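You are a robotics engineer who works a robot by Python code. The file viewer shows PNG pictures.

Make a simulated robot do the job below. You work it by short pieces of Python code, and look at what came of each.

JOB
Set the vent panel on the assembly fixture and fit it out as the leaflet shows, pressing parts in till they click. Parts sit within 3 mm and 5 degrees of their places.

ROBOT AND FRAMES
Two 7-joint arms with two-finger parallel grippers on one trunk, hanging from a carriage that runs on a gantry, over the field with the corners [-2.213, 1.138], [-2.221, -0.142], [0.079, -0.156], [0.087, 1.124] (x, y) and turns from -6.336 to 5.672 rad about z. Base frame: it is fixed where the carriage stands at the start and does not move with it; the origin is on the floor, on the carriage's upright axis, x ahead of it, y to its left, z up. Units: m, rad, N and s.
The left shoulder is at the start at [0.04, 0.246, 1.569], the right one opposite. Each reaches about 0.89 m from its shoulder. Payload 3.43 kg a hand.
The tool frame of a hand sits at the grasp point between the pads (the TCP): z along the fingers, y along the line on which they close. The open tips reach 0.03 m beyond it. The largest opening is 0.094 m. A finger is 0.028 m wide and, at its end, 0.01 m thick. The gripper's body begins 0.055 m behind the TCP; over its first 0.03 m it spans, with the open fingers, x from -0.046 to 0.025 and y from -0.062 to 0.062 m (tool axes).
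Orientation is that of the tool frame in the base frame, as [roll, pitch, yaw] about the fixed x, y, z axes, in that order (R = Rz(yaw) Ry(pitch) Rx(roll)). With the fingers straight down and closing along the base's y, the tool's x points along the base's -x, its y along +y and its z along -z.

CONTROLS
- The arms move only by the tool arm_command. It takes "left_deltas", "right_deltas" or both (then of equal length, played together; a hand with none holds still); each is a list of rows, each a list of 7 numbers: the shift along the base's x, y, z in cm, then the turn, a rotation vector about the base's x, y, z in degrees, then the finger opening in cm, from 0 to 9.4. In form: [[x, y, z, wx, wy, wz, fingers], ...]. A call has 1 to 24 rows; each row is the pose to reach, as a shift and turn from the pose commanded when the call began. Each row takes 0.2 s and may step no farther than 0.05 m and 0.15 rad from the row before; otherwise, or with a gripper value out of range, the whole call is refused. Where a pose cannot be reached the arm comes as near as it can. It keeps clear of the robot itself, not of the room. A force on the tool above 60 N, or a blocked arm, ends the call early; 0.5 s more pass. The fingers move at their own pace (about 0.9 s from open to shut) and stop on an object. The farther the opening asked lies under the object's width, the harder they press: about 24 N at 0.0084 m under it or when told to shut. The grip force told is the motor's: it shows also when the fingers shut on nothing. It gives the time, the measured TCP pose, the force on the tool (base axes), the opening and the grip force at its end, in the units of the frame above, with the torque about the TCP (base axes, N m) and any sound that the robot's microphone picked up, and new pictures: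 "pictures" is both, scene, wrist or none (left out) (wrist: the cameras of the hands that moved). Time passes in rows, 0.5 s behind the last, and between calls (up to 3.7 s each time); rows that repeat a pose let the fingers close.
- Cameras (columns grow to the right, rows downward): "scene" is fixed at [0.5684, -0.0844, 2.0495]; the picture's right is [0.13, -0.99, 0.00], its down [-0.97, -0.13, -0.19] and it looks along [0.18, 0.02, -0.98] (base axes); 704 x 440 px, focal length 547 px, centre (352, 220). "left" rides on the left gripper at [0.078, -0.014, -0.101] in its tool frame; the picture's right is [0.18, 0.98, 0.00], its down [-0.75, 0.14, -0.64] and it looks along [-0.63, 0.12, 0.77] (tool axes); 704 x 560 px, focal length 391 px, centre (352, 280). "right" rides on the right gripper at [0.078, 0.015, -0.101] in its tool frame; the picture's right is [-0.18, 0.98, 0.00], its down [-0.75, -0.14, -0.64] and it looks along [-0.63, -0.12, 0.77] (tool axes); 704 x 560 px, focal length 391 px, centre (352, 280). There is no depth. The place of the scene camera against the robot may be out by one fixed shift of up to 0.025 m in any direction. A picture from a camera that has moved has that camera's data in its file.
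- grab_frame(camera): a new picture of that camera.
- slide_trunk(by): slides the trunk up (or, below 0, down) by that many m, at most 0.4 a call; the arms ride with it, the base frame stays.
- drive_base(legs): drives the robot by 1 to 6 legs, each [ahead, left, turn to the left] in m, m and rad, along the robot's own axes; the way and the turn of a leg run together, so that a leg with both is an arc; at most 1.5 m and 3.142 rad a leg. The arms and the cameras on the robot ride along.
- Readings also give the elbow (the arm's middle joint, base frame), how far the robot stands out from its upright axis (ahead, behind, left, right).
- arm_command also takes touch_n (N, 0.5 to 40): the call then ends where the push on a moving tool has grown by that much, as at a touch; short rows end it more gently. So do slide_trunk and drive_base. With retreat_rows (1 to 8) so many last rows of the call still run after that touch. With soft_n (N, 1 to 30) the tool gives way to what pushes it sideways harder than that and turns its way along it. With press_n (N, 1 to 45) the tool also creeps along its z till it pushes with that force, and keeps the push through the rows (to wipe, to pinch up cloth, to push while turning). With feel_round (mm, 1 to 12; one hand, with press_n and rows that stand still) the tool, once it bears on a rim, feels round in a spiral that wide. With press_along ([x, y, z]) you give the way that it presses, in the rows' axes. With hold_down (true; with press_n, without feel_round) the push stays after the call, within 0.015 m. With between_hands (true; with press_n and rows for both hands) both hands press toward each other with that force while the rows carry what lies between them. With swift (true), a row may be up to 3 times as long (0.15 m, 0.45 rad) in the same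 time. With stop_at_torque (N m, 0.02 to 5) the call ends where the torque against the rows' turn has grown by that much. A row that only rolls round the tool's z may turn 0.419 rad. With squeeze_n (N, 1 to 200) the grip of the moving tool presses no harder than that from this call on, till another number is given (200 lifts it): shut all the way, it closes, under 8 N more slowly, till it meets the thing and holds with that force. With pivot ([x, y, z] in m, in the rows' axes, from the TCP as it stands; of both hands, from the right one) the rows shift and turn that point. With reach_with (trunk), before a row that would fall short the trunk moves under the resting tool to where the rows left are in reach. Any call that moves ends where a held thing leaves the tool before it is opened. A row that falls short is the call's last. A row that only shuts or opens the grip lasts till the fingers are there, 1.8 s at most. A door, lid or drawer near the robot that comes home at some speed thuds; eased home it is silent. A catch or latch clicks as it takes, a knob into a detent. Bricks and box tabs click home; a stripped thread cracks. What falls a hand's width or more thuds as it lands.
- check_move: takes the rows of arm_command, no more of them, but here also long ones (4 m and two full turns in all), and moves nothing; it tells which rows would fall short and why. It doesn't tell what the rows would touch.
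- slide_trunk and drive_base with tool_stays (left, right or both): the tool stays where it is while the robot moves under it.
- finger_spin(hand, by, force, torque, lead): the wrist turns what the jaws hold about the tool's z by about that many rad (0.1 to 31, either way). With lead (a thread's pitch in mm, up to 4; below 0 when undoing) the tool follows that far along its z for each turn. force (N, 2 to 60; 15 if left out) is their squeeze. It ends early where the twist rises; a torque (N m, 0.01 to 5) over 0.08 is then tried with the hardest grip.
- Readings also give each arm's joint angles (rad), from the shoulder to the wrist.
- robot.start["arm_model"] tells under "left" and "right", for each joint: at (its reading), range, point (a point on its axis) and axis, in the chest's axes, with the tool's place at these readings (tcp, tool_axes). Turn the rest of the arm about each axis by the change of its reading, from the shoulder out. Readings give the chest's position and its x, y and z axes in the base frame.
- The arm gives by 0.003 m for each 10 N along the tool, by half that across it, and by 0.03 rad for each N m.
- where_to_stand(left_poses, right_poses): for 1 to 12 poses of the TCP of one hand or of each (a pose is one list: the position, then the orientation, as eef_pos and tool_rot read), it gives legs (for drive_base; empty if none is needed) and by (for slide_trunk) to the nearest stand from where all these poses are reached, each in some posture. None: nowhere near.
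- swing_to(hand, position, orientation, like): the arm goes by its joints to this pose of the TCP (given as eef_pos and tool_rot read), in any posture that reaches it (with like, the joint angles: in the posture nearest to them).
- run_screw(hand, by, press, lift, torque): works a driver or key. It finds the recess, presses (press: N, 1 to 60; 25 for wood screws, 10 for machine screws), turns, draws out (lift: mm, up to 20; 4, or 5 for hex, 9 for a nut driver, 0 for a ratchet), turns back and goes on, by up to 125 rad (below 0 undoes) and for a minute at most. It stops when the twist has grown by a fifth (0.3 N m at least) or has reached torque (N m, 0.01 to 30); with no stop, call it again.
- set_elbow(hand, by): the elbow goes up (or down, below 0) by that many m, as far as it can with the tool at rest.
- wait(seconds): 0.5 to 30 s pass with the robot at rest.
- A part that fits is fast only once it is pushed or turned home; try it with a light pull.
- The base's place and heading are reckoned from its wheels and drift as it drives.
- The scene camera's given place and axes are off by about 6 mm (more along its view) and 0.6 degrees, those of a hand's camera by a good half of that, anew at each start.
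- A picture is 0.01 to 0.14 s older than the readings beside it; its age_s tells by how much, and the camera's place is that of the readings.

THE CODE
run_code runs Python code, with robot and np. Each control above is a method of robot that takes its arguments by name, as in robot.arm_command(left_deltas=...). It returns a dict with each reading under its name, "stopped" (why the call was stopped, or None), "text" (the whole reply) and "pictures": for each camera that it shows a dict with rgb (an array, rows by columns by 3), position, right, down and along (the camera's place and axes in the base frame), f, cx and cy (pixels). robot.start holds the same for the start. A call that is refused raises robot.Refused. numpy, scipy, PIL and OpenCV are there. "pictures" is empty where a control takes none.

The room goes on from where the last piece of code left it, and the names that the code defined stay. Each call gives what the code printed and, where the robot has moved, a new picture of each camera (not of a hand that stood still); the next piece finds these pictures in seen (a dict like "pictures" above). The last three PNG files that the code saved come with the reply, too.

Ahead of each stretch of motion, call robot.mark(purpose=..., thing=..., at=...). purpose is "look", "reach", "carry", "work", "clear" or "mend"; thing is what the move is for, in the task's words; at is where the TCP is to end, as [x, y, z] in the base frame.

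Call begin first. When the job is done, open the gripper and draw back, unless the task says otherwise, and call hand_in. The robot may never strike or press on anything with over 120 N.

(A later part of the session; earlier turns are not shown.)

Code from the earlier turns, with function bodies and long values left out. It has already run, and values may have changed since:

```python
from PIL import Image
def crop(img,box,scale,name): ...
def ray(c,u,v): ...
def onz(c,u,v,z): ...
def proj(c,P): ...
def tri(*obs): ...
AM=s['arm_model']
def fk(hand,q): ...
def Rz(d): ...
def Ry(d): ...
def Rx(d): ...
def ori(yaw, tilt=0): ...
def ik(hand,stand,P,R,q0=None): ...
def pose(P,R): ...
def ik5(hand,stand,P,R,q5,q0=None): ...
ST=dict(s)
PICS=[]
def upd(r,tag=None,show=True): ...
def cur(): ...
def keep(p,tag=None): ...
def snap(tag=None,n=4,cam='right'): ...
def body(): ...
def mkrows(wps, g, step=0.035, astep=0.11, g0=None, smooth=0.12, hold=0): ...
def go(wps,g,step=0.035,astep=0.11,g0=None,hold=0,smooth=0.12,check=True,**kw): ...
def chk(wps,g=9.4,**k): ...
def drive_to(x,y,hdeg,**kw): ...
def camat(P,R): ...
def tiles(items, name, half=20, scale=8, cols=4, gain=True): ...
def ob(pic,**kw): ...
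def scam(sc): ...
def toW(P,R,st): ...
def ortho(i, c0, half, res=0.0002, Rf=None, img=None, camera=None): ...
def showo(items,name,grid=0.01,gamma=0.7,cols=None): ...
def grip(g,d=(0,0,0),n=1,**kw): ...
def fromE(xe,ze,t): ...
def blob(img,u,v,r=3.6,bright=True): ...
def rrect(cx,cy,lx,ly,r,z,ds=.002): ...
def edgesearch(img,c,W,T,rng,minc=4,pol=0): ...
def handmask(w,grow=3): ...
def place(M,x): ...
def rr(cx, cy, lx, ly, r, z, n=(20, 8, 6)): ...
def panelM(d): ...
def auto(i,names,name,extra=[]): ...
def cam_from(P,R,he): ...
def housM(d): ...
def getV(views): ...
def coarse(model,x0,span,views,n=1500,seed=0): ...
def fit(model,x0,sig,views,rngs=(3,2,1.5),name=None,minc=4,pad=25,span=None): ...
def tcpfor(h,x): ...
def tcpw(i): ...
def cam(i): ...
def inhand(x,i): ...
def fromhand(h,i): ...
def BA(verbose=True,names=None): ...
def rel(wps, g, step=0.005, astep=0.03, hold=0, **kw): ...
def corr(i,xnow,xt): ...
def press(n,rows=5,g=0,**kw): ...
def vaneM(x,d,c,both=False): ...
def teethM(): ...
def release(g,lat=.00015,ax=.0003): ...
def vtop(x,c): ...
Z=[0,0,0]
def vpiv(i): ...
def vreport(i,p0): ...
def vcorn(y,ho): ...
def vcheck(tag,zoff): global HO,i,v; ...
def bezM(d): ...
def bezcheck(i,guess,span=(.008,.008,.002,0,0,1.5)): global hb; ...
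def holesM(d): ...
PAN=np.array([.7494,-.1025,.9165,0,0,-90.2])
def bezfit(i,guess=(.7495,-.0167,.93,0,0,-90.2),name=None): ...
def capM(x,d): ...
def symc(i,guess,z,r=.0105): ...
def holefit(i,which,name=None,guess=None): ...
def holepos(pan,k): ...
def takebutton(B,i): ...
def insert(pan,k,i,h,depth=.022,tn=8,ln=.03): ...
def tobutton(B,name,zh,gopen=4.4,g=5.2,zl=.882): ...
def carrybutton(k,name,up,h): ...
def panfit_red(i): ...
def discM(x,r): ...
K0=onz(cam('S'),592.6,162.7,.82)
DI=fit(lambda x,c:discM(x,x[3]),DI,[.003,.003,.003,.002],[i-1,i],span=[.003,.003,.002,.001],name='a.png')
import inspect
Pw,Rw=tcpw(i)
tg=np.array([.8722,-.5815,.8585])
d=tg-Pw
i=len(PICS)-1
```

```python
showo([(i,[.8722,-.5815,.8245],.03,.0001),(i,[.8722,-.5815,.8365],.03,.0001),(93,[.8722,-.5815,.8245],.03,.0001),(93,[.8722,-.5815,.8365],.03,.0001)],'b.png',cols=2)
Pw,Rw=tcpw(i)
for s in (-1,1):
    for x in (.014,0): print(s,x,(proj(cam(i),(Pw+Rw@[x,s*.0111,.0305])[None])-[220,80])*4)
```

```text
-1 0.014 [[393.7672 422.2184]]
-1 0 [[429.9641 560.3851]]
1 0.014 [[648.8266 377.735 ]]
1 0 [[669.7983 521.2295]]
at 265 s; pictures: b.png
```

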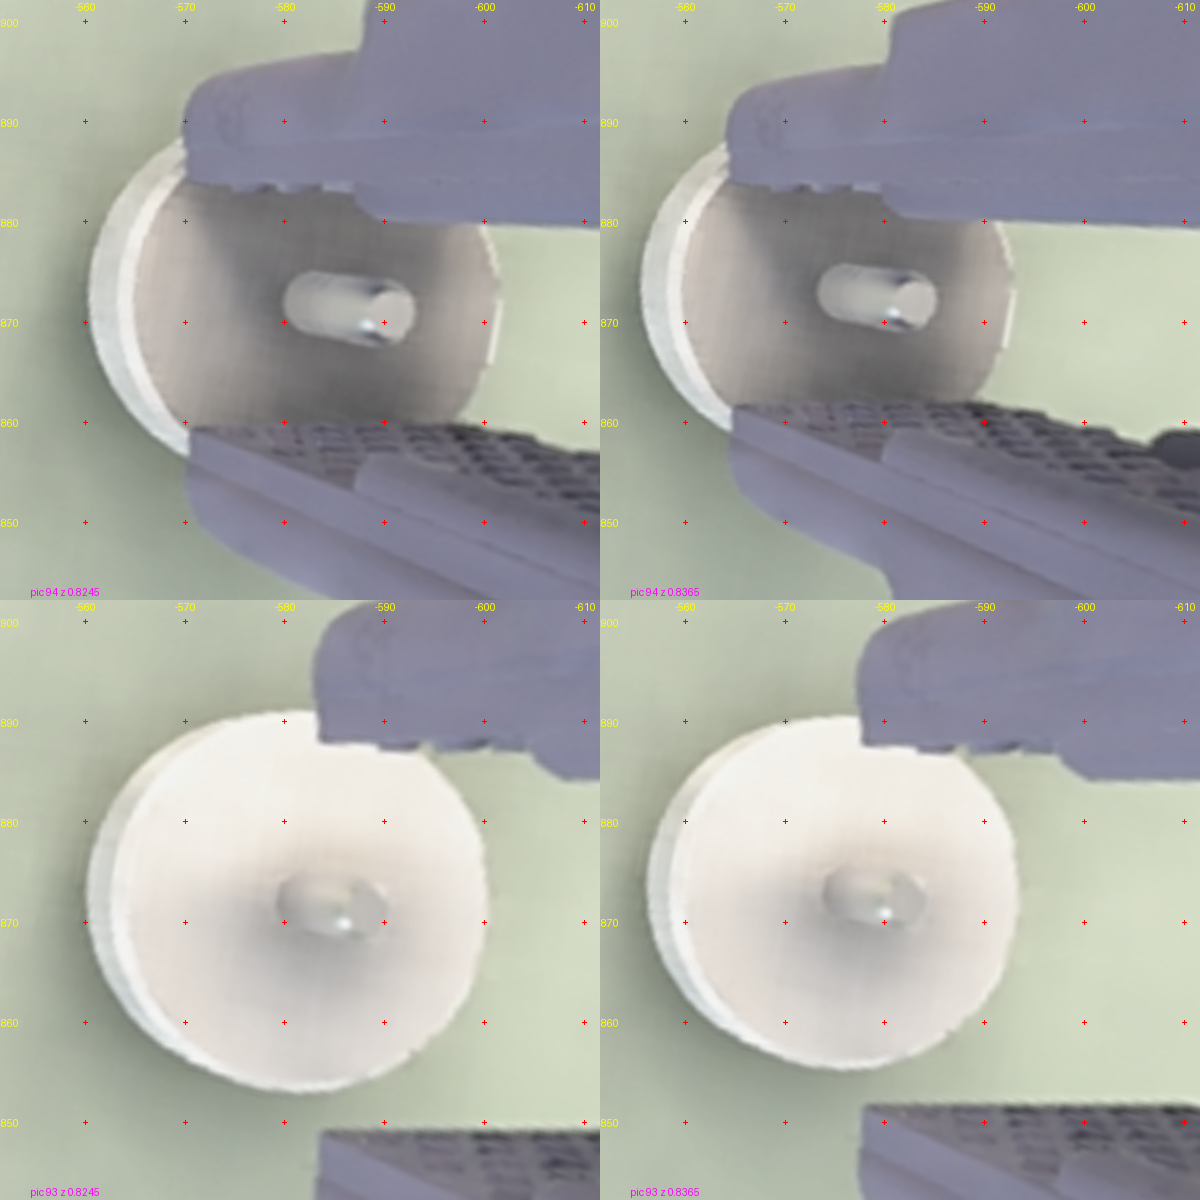

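```python
grip(0,d=(0,0,-.0008),n=4)
p=snap('dial gripped');i=len(PICS)-1
Image.fromarray(PICS[i]['rgb']).crop((220,80,500,330)).resize((1120,1000),Image.BICUBIC).save('a.png')
print(ST['trunk travel left (down, up)'],ST['chest position'],ST['right_joint angles'])
```

```text
t 266.9 P [ 0.8724 -0.5822  0.8577] zaxis [-0.001 -0.003 -1.   ] yaw -89.5 F [0.2, -0.3, 0.0] T [-0.04, 0.0, 0.01] w 0.0049 g 23.8 stop: None
   | right_mean force: [0.05, 0.07, -0.31]
   | right joints allow a turn about the tool's z of: [2.618, -4.712]
pic 95 dial gripped
[-0.379, 0.402] [0.075, -0.1438, 1.2264] [0.18, 1.066, 1.391, 0.457, 0.555, -1.525, 0.527]
at 267 s; pictures: scene, right, a.png
```

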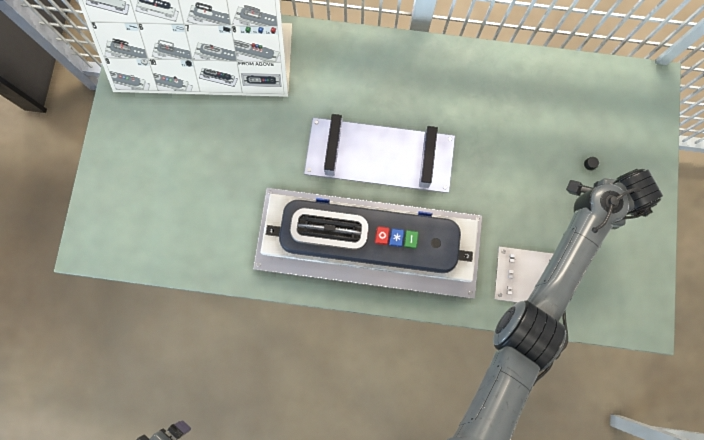

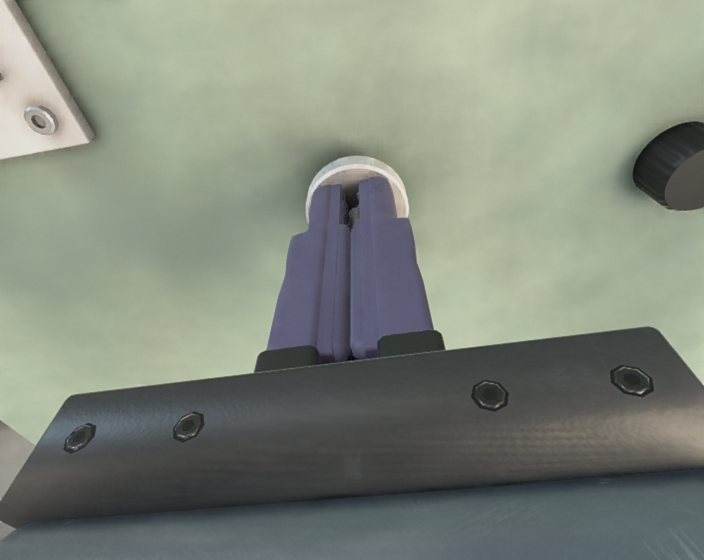

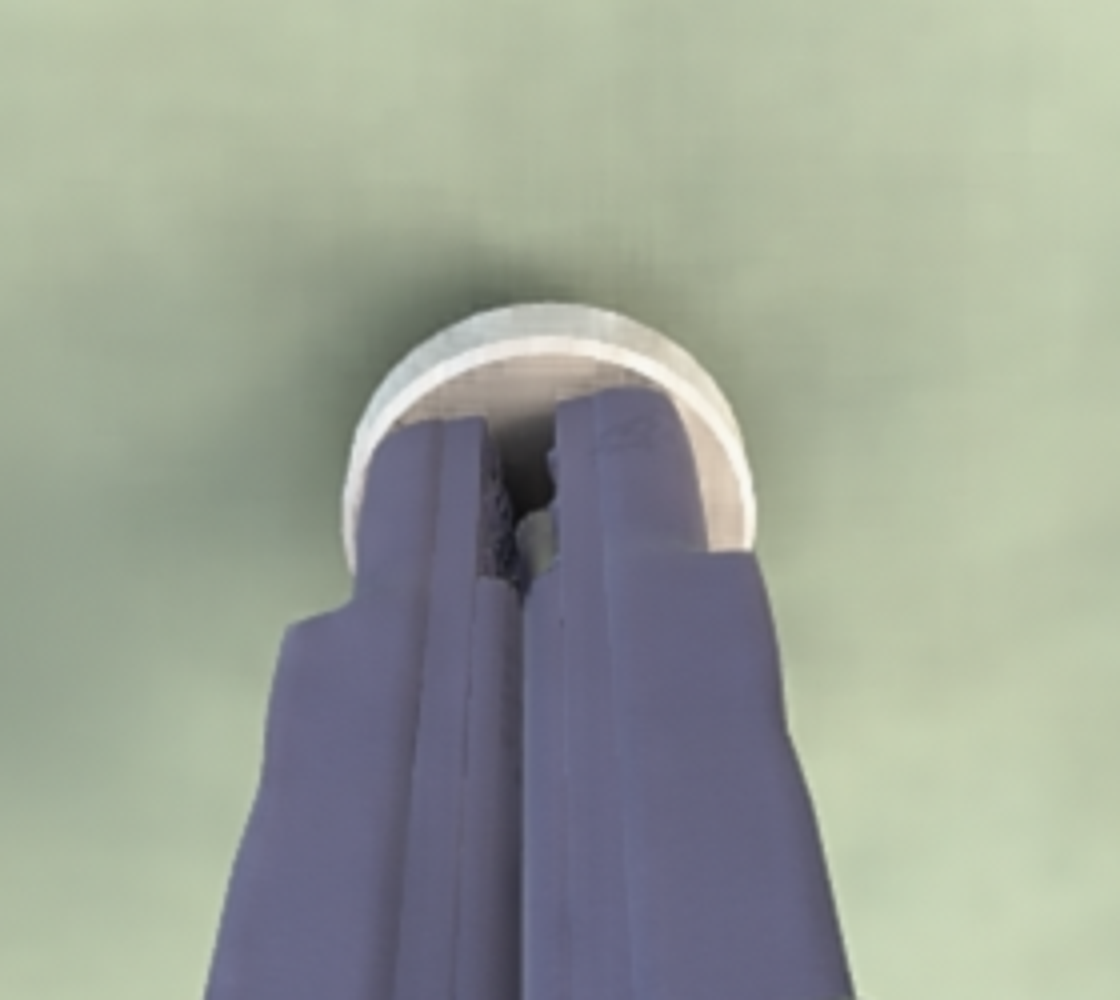

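```python
xg=fit(lambda x,c:discM(x,.0192),[.8722,-.582,.8238],[.002,.002,.0003],[i],name='b.png')
Pw,Rw=tcpw(i);HDI=Rw.T@(xg-Pw);print('in hand',HDI);i0=i
hp=holepos(PAN,3);print(hp)
robot.mark(purpose='carry',thing='rotary switch',at=[float(hp[0]),float(hp[1]),.955])
upd(robot.slide_trunk(by=.17))
p=snap('dial lifted');i=len(PICS)-1
Image.fromarray(PICS[i]['rgb']).crop((220,80,500,330)).resize((1120,1000),Image.BICUBIC).save('a.png')
P,R=cur()
wps=[(np.array([hp[0]+.005,hp[1]-.015,1.015]),ori(-90)),(np.array([hp[0],hp[1],.99]),ori(-90))]
chk(wps,0)
```

```text
fit [ 0.8725 -0.5807  0.8237] n 17 med|e| 0.40 sd [0.0001 0.0001 0.0003]
in hand [0.0016 0.0001 0.034 ]
[ 0.7489 -0.2385  0.9165]
t 269.6 P [ 0.8725 -0.5813  1.0251] zaxis [-0.001 -0.003 -1.   ] yaw -89.5 F [-0.3, 0.4, -0.6] T [-0.04, -0.01, 0.02] w 0.0049 g 23.6 stop: None
pic 96 dial lifted
15 rows: every row is in reach
at 270 s; pictures: scene, right, left, b.png, a.png
```

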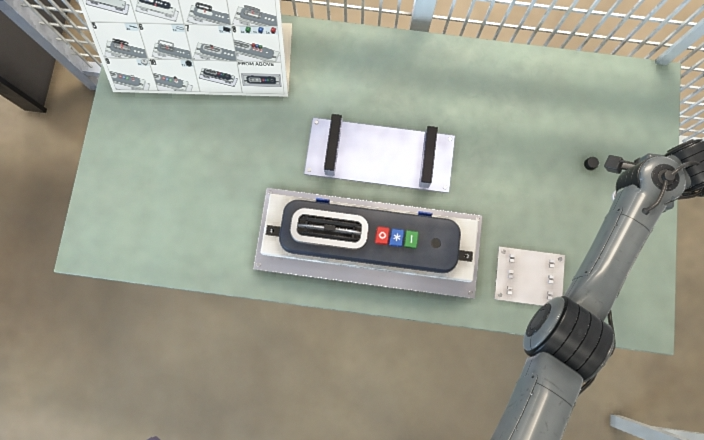

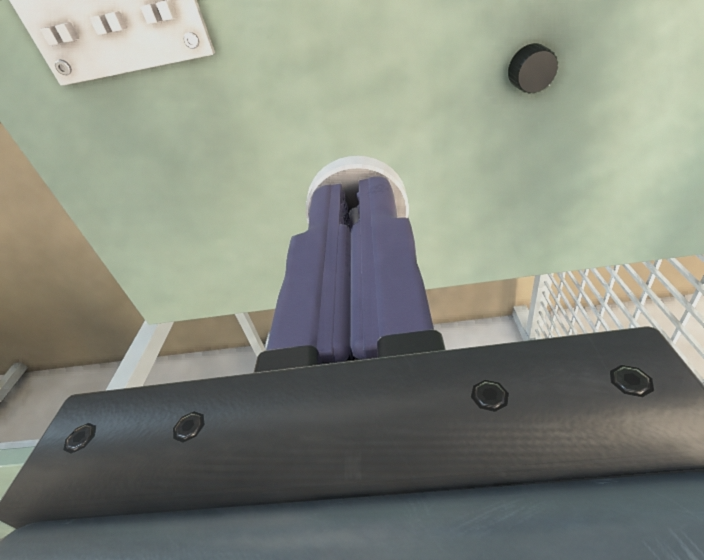

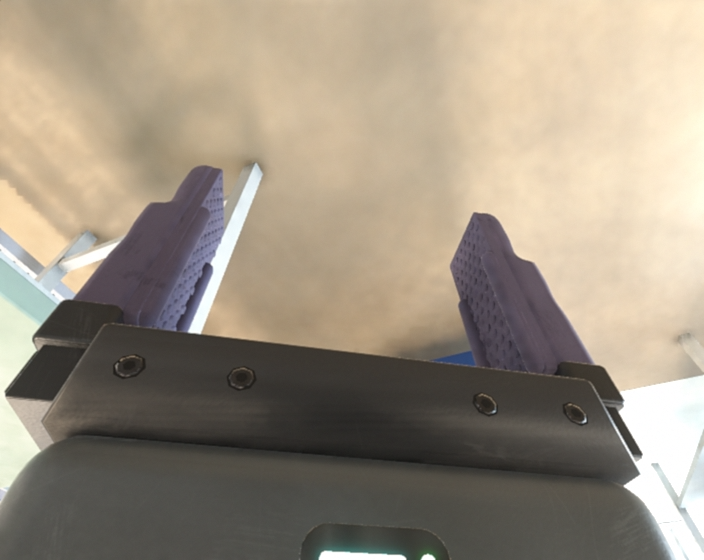

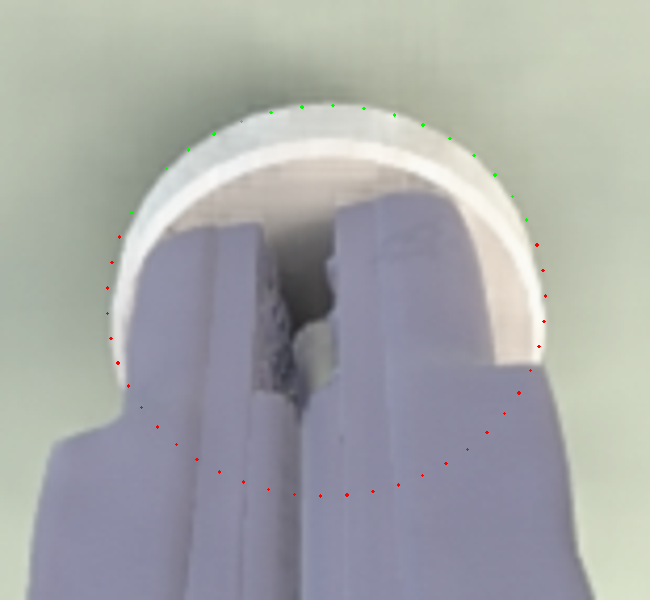

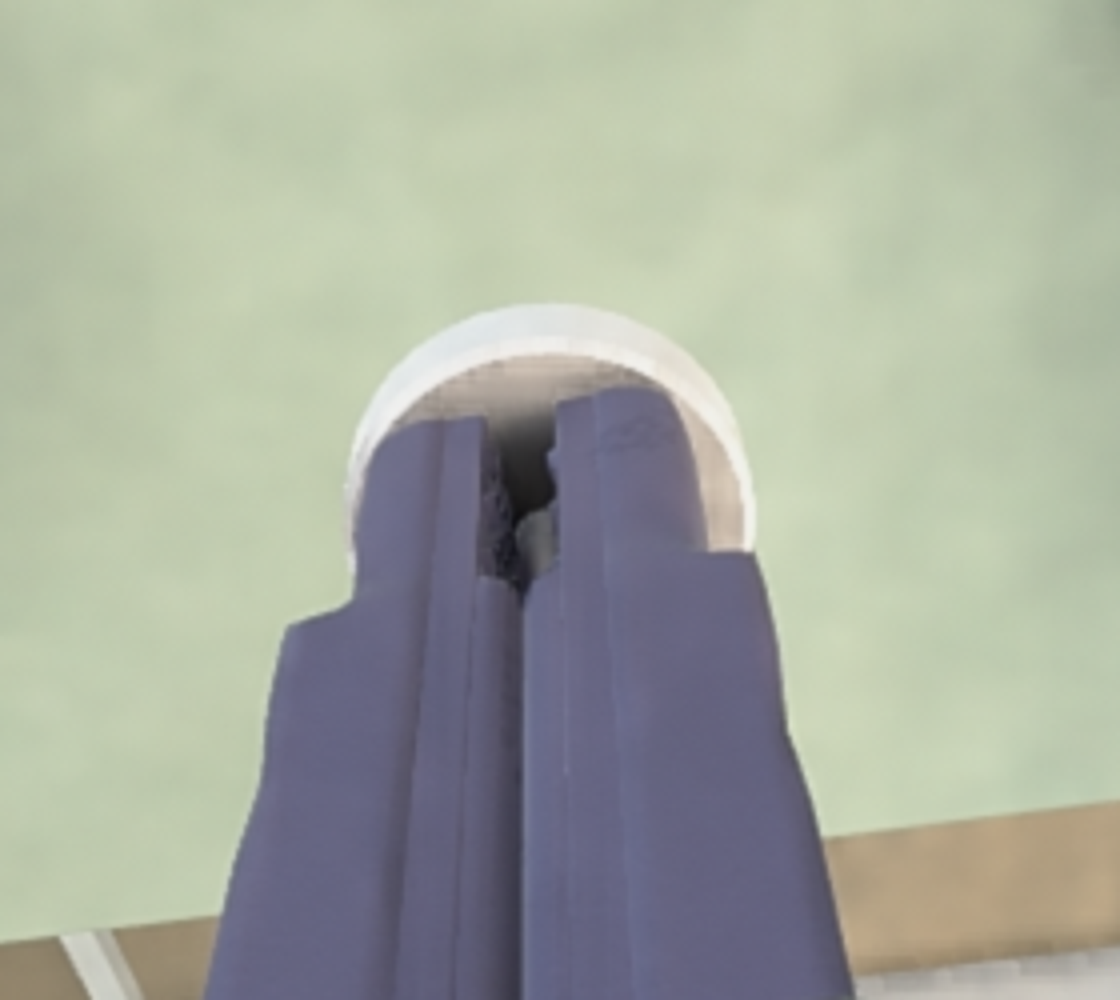

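```python
Pw,Rw=tcpw(i0);HDI=Rw.T@(np.array([.8722,-.5818,.7985])-Pw);RDI=Rw.copy();print(HDI)
Rt=Rw
off=Rt@HDI
wps=[(np.array([hp[0]+.008,hp[1]-.025,1.02]),Rt),(np.array([hp[0]-off[0],hp[1]-off[1],1.0]),Rt)]
go(wps,0,step=.03)
p=snap('dial hover');i=len(PICS)-1
Image.fromarray(PICS[i]['rgb']).crop((220,20,500,270)).resize((1120,1000),Image.BICUBIC).save('a.png')
showo([(i,hp,.03,.0001)],'b.png',gamma=.5)
```

```text
[ 0.0006 -0.0002  0.0592]
t 272.5 P [ 0.7765 -0.3151  1.0212] zaxis [-0.001 -0.005 -1.   ] yaw -89.6 F [-0.2, -0.7, 0.3] T [-0.01, -0.01, 0.03] w 0.0049 g 23.8 stop: None
   | right hand out of reach, approached as far as the arm can: row 13 (row 13: joint 6 at its end (1 is at the shoulder); short by 0.024 m and 0.0 rad)
   | right joints allow a turn about the tool's z of: [1.745, -0.873]
pic 97 dial hover
at 272 s; pictures: scene, right, a.png, b.png
```

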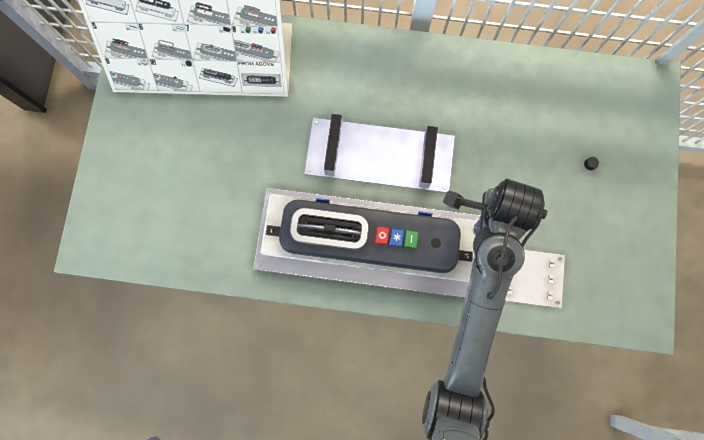

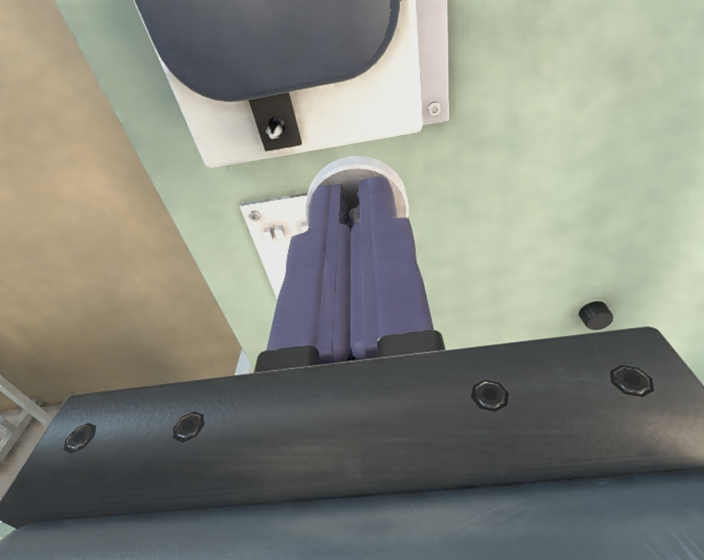

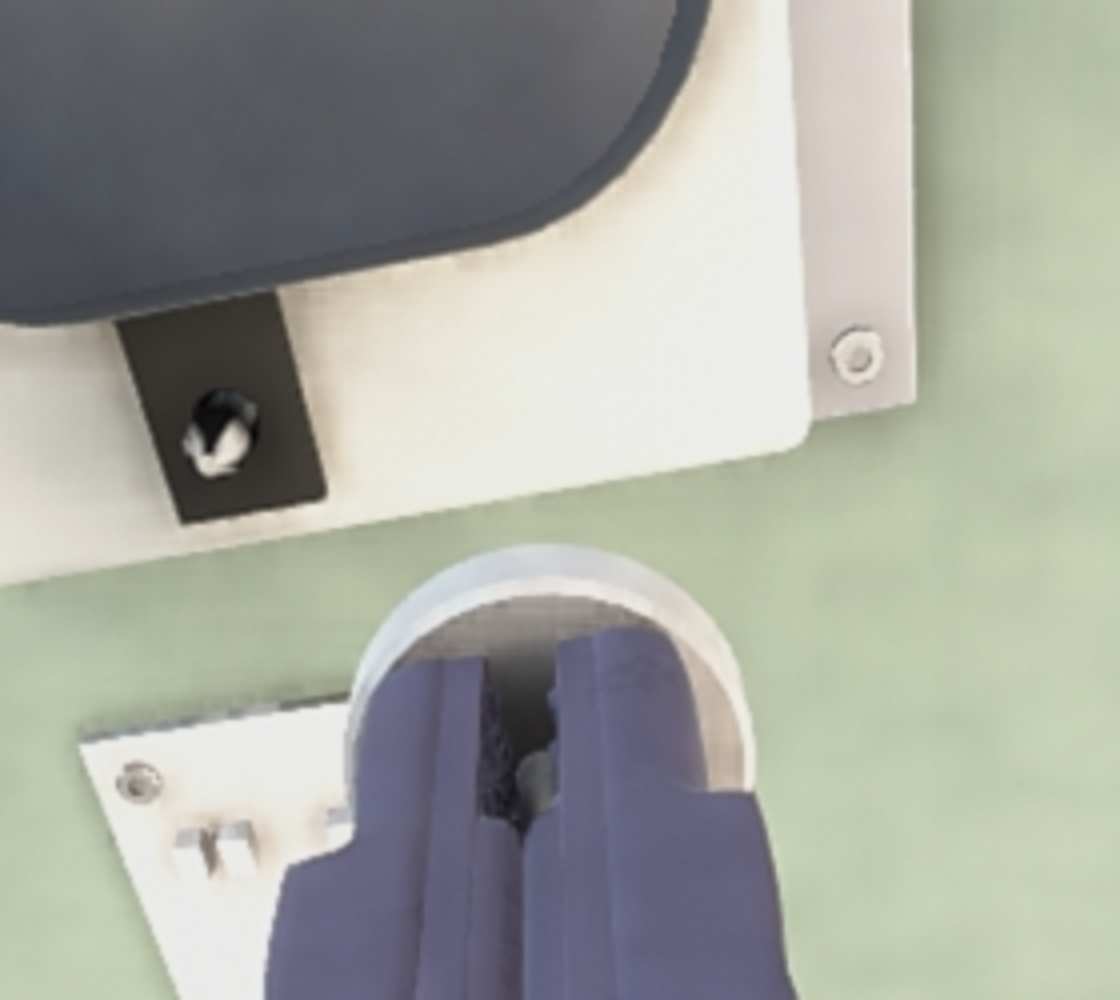

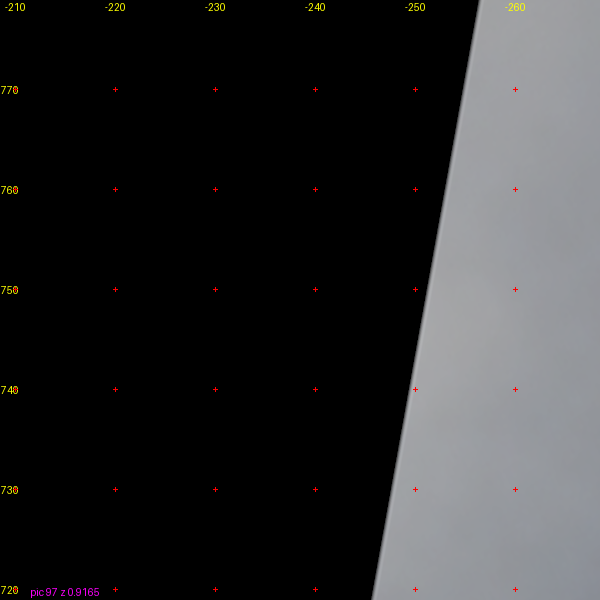

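```python
print(ST['trunk travel left (down, up)'],ST['chest position'],ST['right_joint angles'],ST['right_elbow'])
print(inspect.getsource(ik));print(body())
b=body()
for z in (1.40,1.44,1.48,1.52):
    for zz in (1.0,.955):
        print(z,zz,ik('right',(b[0],b[1],b[2],z),np.array([hp[0],hp[1],zz]),Rt))
chk([(np.array([hp[0]-off[0],hp[1]-off[1],1.0]),Rt)],0)
```

```text
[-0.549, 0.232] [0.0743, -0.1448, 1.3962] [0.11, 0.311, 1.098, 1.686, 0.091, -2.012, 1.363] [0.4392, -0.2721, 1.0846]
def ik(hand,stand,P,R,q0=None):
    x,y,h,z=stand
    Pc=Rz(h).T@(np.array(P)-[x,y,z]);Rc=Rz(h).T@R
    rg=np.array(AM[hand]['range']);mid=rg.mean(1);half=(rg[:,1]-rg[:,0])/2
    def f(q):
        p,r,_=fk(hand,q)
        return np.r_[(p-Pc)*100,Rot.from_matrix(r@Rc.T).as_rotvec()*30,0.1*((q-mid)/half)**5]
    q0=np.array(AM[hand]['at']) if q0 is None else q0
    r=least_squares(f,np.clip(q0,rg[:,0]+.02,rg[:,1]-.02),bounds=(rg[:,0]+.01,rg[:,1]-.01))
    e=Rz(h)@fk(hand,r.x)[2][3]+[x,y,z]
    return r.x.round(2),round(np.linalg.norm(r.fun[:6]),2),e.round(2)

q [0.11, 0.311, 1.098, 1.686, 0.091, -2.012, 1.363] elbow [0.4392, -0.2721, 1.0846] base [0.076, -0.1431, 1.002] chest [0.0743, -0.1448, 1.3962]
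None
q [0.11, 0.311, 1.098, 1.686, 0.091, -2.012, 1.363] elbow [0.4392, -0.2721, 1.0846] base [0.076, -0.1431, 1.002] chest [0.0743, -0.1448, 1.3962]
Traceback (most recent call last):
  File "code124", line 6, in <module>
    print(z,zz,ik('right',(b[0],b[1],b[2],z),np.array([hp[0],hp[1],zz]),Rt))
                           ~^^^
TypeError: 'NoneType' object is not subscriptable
at 272 s; pictures: none, as the robot has not moved
```

```python
b=(.076,-.1431,57.4);q=np.array(ST['right_joint angles'])
for z in (1.40,1.44,1.48,1.52,1.56):
    for zz in (1.0,.955):
        print(z,zz,ik('right',(*b,z),np.array([hp[0],hp[1],zz]),Rt,q))
chk([(np.array([hp[0]-off[0],hp[1]-off[1],1.0]),Rt)],0)
print(AM['right']['range'])
```

```text
1.4 1.0 (array([ 0.11,  0.18,  0.97,  1.77,  0.02, -1.98,  1.56]), np.float64(0.0), array([ 0.41, -0.24,  1.07]))
1.4 0.955 (array([ 0.08,  0.15,  0.97,  1.69,  0.05, -1.86,  1.54]), np.float64(0.0), array([ 0.39, -0.25,  1.07]))
1.44 1.0 (array([ 0.09,  0.15,  0.97,  1.7 ,  0.05, -1.87,  1.54]), np.float64(0.0), array([ 0.4 , -0.25,  1.11]))
1.44 0.955 (array([ 0.07,  0.14,  0.95,  1.6 ,  0.11, -1.75,  1.5 ]), np.float64(0.0), array([ 0.39, -0.25,  1.11]))
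1.48 1.0 (array([ 0.07,  0.14,  0.95,  1.61,  0.1 , -1.77,  1.5 ]), np.float64(0.0), array([ 0.39, -0.25,  1.15]))
1.48 0.955 (array([ 0.09,  0.17,  0.84,  1.45,  0.64, -1.65,  1.08]), np.float64(0.0), array([ 0.4 , -0.24,  1.15]))
1.52 1.0 (array([ 0.07,  0.15,  0.88,  1.49,  0.43, -1.66,  1.24]), np.float64(0.0), array([ 0.39, -0.25,  1.19]))
1.52 0.955 (array([ 0.2 ,  0.15,  0.9 ,  1.27,  0.87, -1.48,  0.78]), np.float64(0.0), array([ 0.41, -0.21,  1.2 ]))
1.56 1.0 (array([ 0.19,  0.16,  0.89,  1.29,  0.87, -1.5 ,  0.8 ]), np.float64(0.0), array([ 0.41, -0.22,  1.24]))
1.56 0.955 (array([ 0.31,  0.13,  1.06,  1.11,  0.84, -1.29,  0.69]), np.float64(0.0), array([ 0.43, -0.18,  1.25]))
4 rows: every row is in reach
[[-1.15192, 2.96706], [-0.40143, 2.56563], [-2.56563, 2.56563], [0.03491, 2.51327], [-1.46608, 1.46608], [-2.00713, 2.00713], [-3.00197, 3.00197]]
at 272 s; pictures: scene
```

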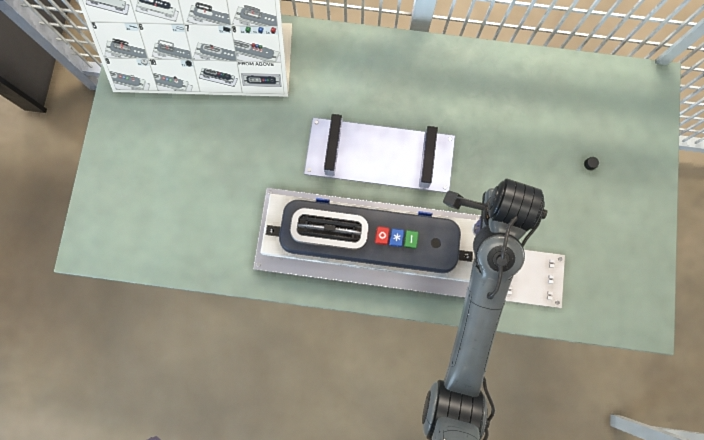

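```python
P,R=cur()
wps=[(np.array([.764,-.280,1.002]),Rt),(np.array([hp[0]-off[0],hp[1]-off[1],.994]),Rt)]
chk(wps,0,step=.02)
go(wps,0,step=.02,reach_with='trunk')
p=snap('dial hover');i=len(PICS)-1
Image.fromarray(PICS[i]['rgb']).crop((220,20,500,270)).resize((1120,1000),Image.BICUBIC).save('a.png')
showo([(i,hp,.03,.0001)],'b.png',gamma=.5);body()
```

```text
7 rows: every row is in reach
t 274.2 P [ 0.7475 -0.2381  0.9938] zaxis [-0.001 -0.003 -1.   ] yaw -89.5 F [0.1, -0.8, 0.0] T [0.01, -0.02, 0.0] w 0.0049 g 24.0 stop: None
   | right joints allow a turn about the tool's z of: [1.745, -1.222]
pic 98 dial hover
q [0.077, 0.199, 0.925, 1.765, 0.138, -1.974, 1.501] elbow [0.4038, -0.2536, 1.0714] base [0.076, -0.143, 1.002] chest [0.0742, -0.1444, 1.3962]
at 274 s; pictures: scene, right, a.png, b.png
```

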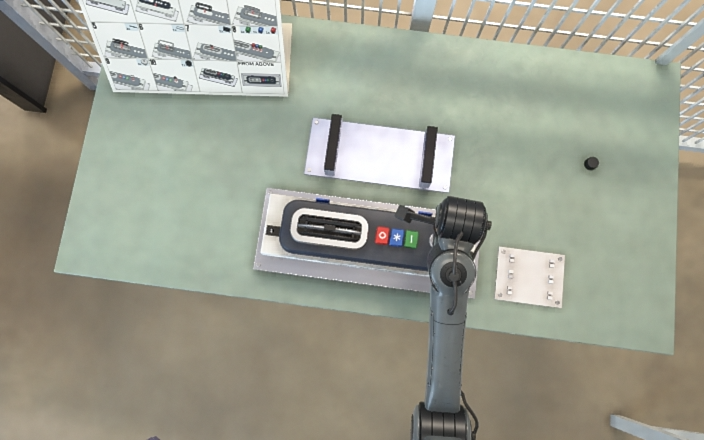

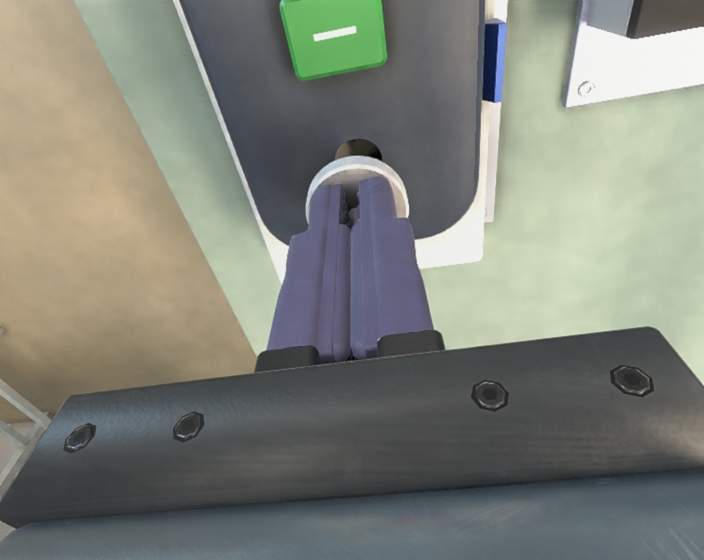

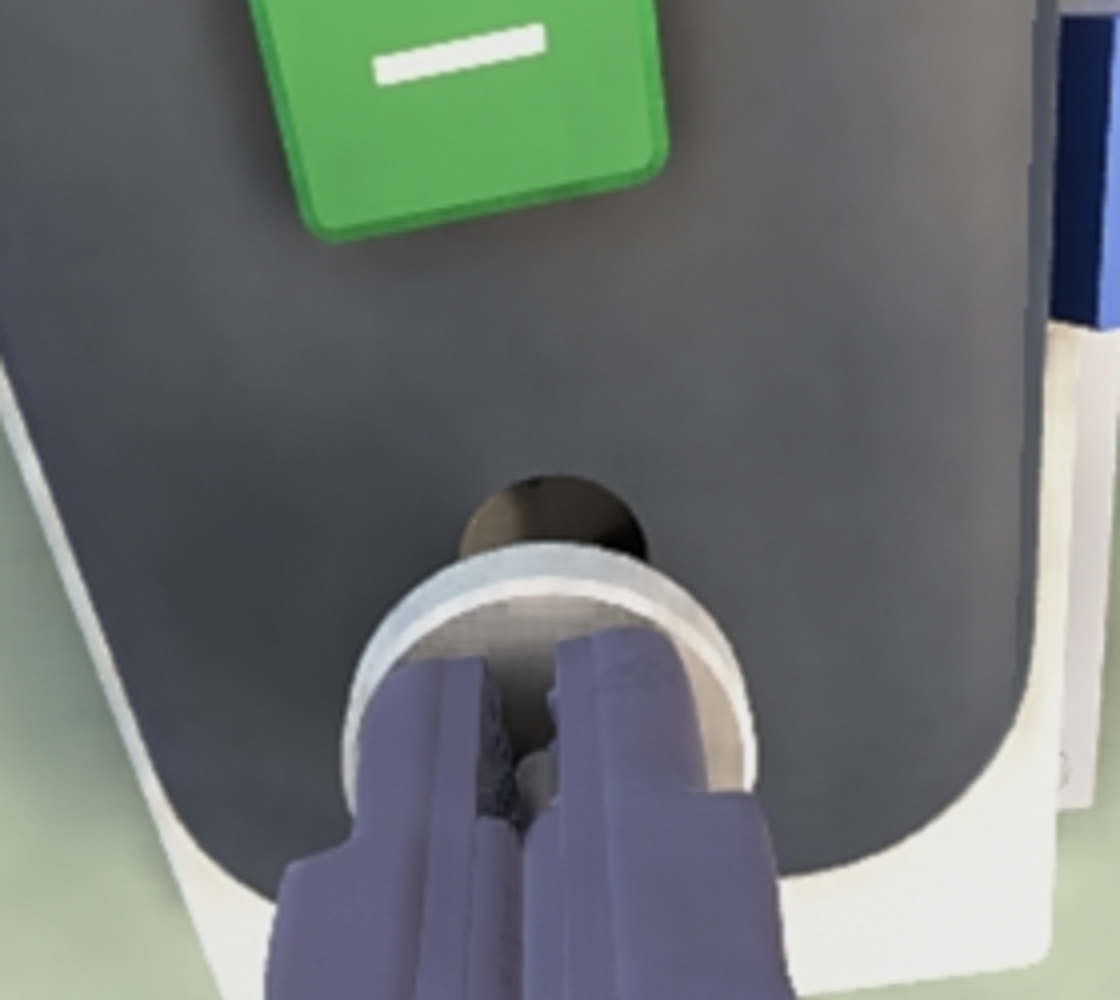

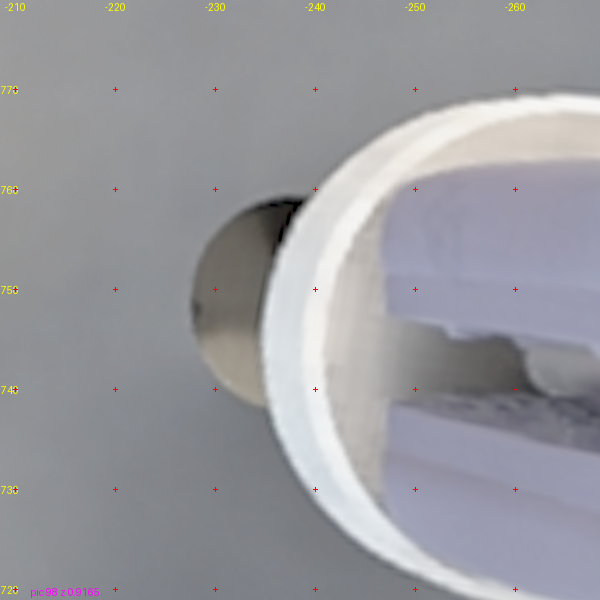

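```python
Pw,Rw=tcpw(i);e=Pw+Rw@HDI-np.array([.7487,-.2383,.9165]);print(e)
robot.mark(purpose='work',thing='rotary switch',at=[.7489,-.2386,.954])
r=rel([([-e[0],-e[1],-.006],Z),([-e[0]-.0001,-e[1],-e[2]-.025],Z)],0,step=.004,touch_n=8)
p=snap('dial in');i=len(PICS)-1
Image.fromarray(PICS[i]['rgb']).crop((220,20,500,270)).resize((1120,1000),Image.BICUBIC).save('a.png')
```

```text
[-0.0014  0.0006  0.0181]
t 276.5 P [ 0.749  -0.2394  0.9756] zaxis [ 0.008  0.    -1.   ] yaw -89.6 F [1.0, -0.4, 0.0] T [0.01, 0.01, 0.0] w 0.0049 g 24.0 stop: stopped in row 9 (right hand): the force on the tool changed by as much as was asked; the commanded pose now lies on the row's line, as far along as the tool got
   | right joints allow a turn about the tool's z of: [1.92, -1.222]
   | stopped in row 9 (right hand): the force on the tool changed by as much as was asked; the commanded pose now lies on the row's line, as far along as the tool got
pic 99 dial in
at 277 s; pictures: scene, right, a.png
```

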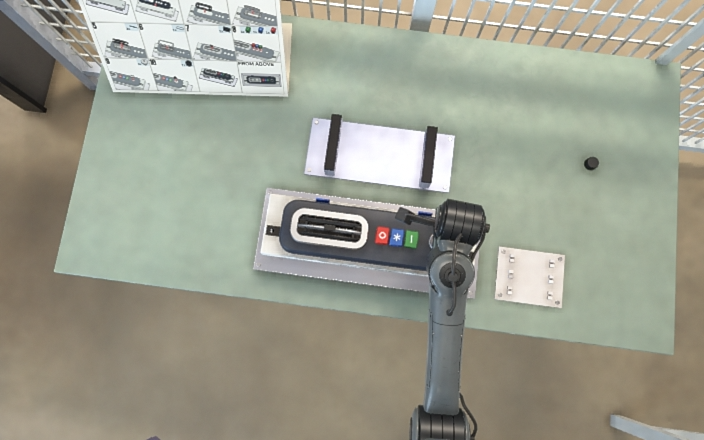

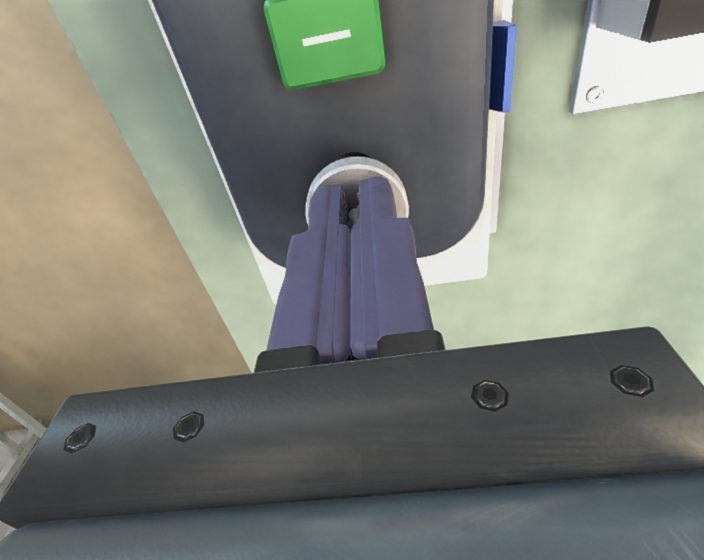

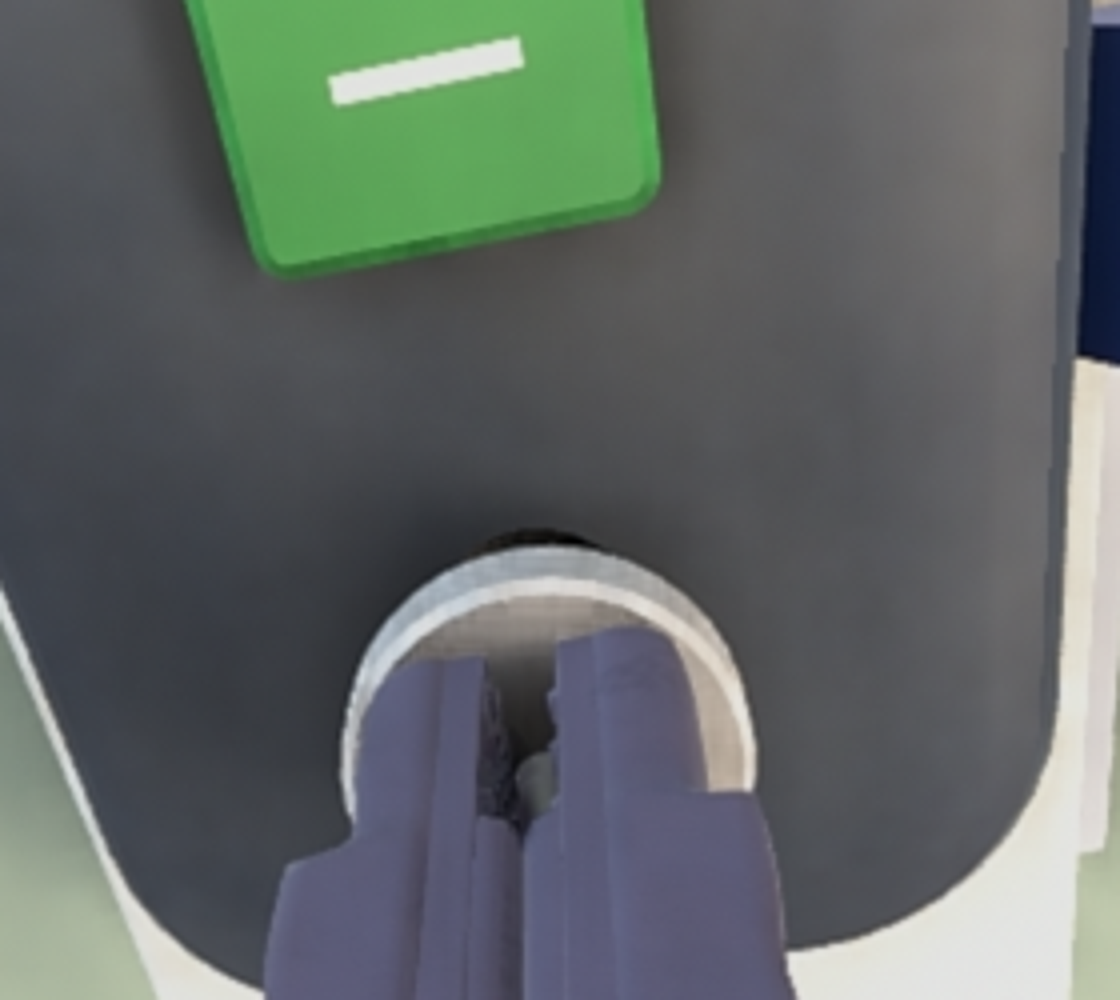

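```python
Pw,Rw=tcpw(i);print('stem bottom',Pw+Rw@HDI)
for k in (98,99):
    try: print(k,symc(k,[.749,-.186,.927],.927))
    except Exception as ex: print(ex)
showo([(98,[.749,-.215,.9165],(.02,.04),.0001),(99,[.749,-.215,.9165],(.02,.04),.0001)],'b.png',gamma=.45,cols=1,grid=.005)
```

```text
stem bottom [ 0.7493 -0.2388  0.9164]
symbol [ 0.7487 -0.186 ] area mm2 32.7 contrast 135
98 (array([ 0.7487, -0.186 ,  0.927 ]), np.float64(32.67777777777778))
symbol [ 0.749  -0.1855] area mm2 31.2 contrast 132
99 (array([ 0.749 , -0.1855,  0.927 ]), np.float64(31.23333333333333))
at 277 s; pictures: b.png
```

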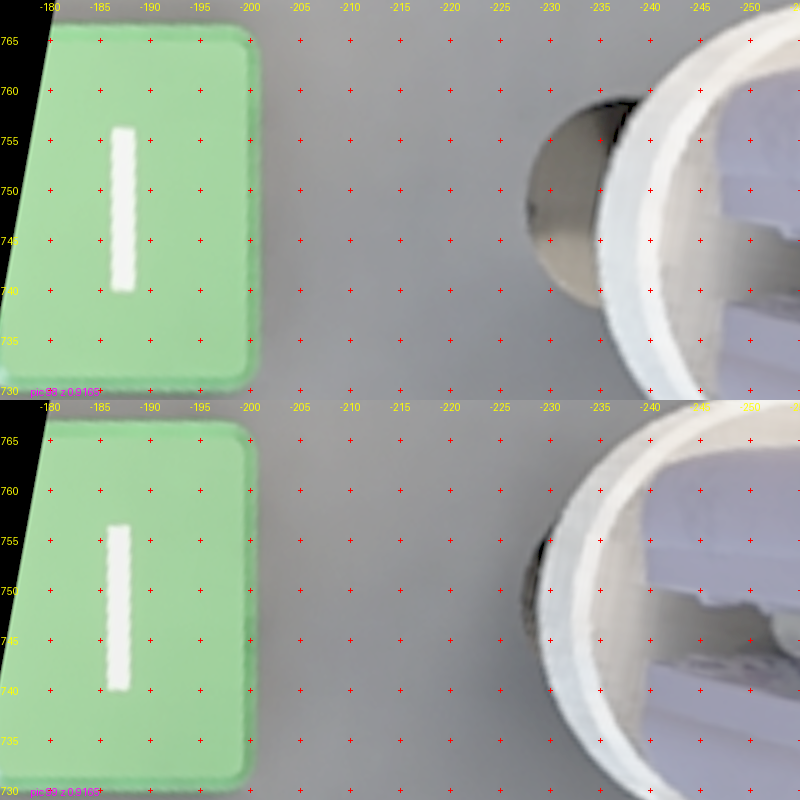

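```python
p=snap('dial rim',n=12);i=len(PICS)-1
a=PICS[i]['rgb'][140:175,325:385].astype(float)
Image.fromarray((np.clip(a/110,0,1)**.7*255).astype(np.uint8)).resize((1200,700),Image.BICUBIC).save('a.png')
# refit top face of the disc in free-standing views and in hand
for k in (93,94):
    x=fit(lambda x,c:discM(x,x[3]),[.8722,-.582,.8255,.0178],[.002,.002,.002,.001],[k],rngs=(1.5,1.2,1))
x=fit(lambda x,c:discM(x,x[3]),[.8722,-.582,.8255,.0178],[.002,.002,.002,.001],[93,94],rngs=(1.5,1.2,1),name='b.png')
```

```text
pic 100 dial rim
fit [ 0.872  -0.5818  0.8256  0.0182] n 28 med|e| 0.25 sd [0.0002 0.0008 0.0018 0.0002]
fit [ 0.872  -0.5822  0.8257  0.018 ] n 18 med|e| 0.13 sd [0.0002 0.001  0.0017 0.0002]
fit [ 0.8719 -0.5811  0.8275  0.0178] n 45 med|e| 0.38 sd [0.0002 0.0005 0.001  0.0001]
at 277 s; pictures: a.png, b.png
```

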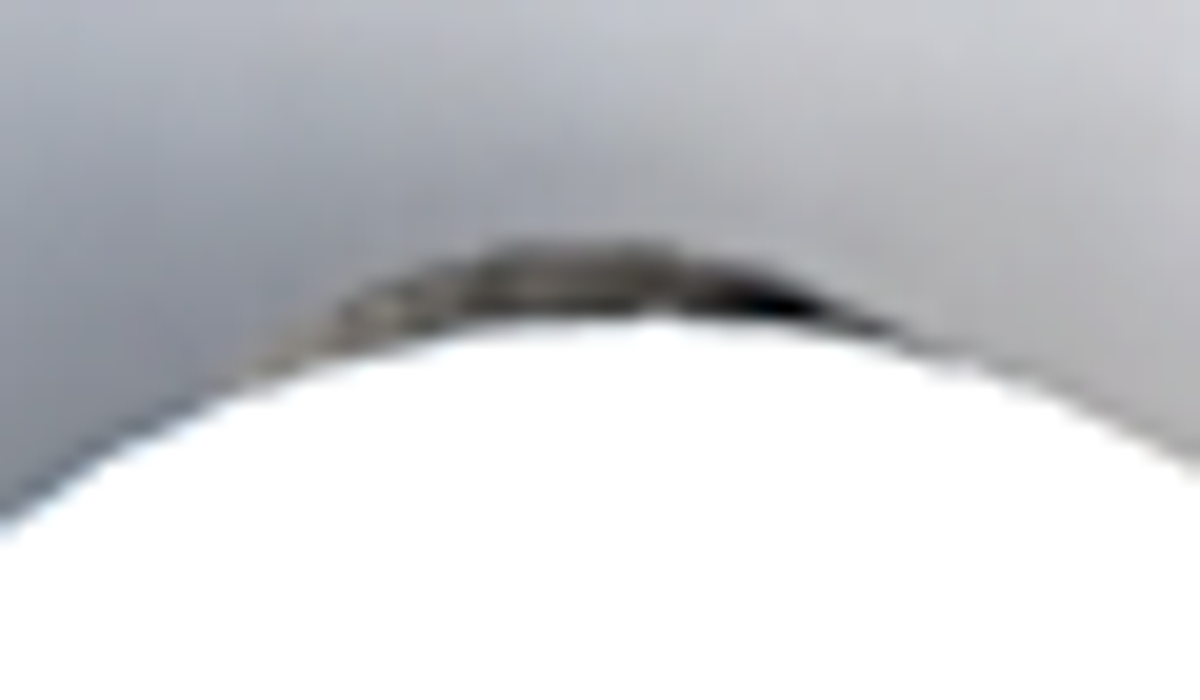

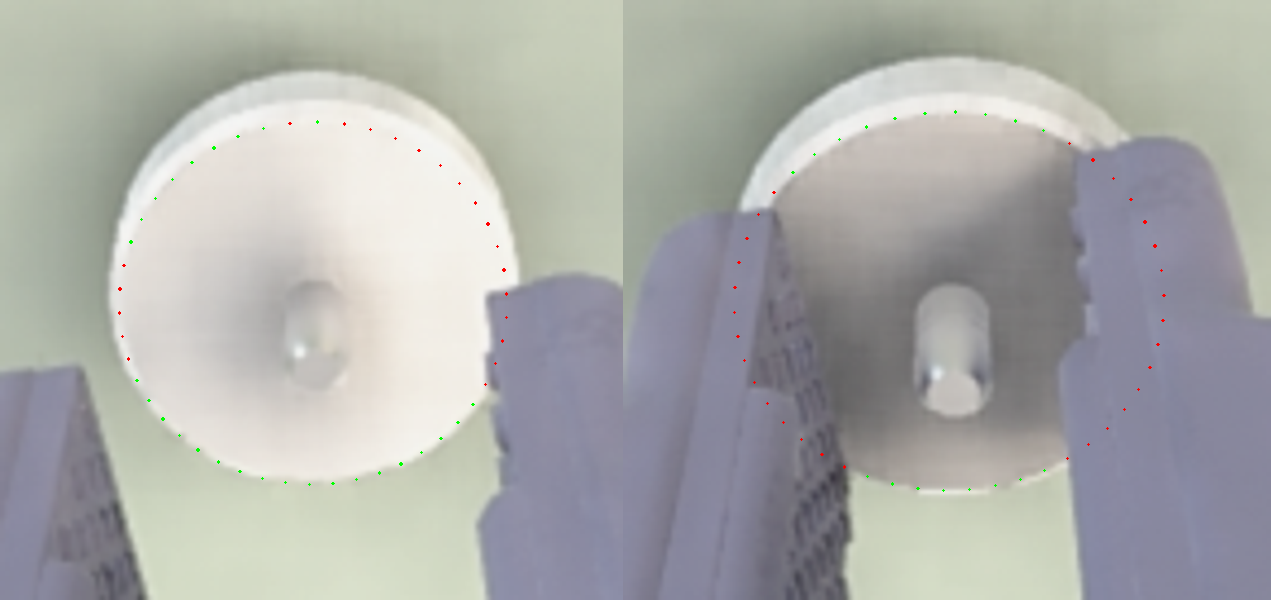

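```python
r=rel([([-.0001,.0013,.0008],Z),([-.0001,.0013,-.001],Z),([-.0001,.0013,-.025],Z)],0,step=.002,touch_n=8)
p=snap('dial in2');i=len(PICS)-1
Image.fromarray(PICS[i]['rgb']).crop((220,20,500,270)).resize((1120,1000),Image.BICUBIC).save('a.png')
```

```text
t 278.4 P [ 0.7488 -0.2384  0.974 ] zaxis [ 0.008 -0.002 -1.   ] yaw -89.6 F [-0.9, -0.5, 0.7] T [0.0, 0.02, 0.03] w 0.0049 g 24.1 stop: stopped in row 7 (right hand): the force on the tool changed by as much as was asked; the commanded pose now lies on the row's line, as far along as the tool got
   | right joints allow a turn about the tool's z of: [1.92, -1.222]
   | stopped in row 7 (right hand): the force on the tool changed by as much as was asked; the commanded pose now lies on the row's line, as far along as the tool got
pic 101 dial in2
at 278 s; pictures: scene, a.png
```

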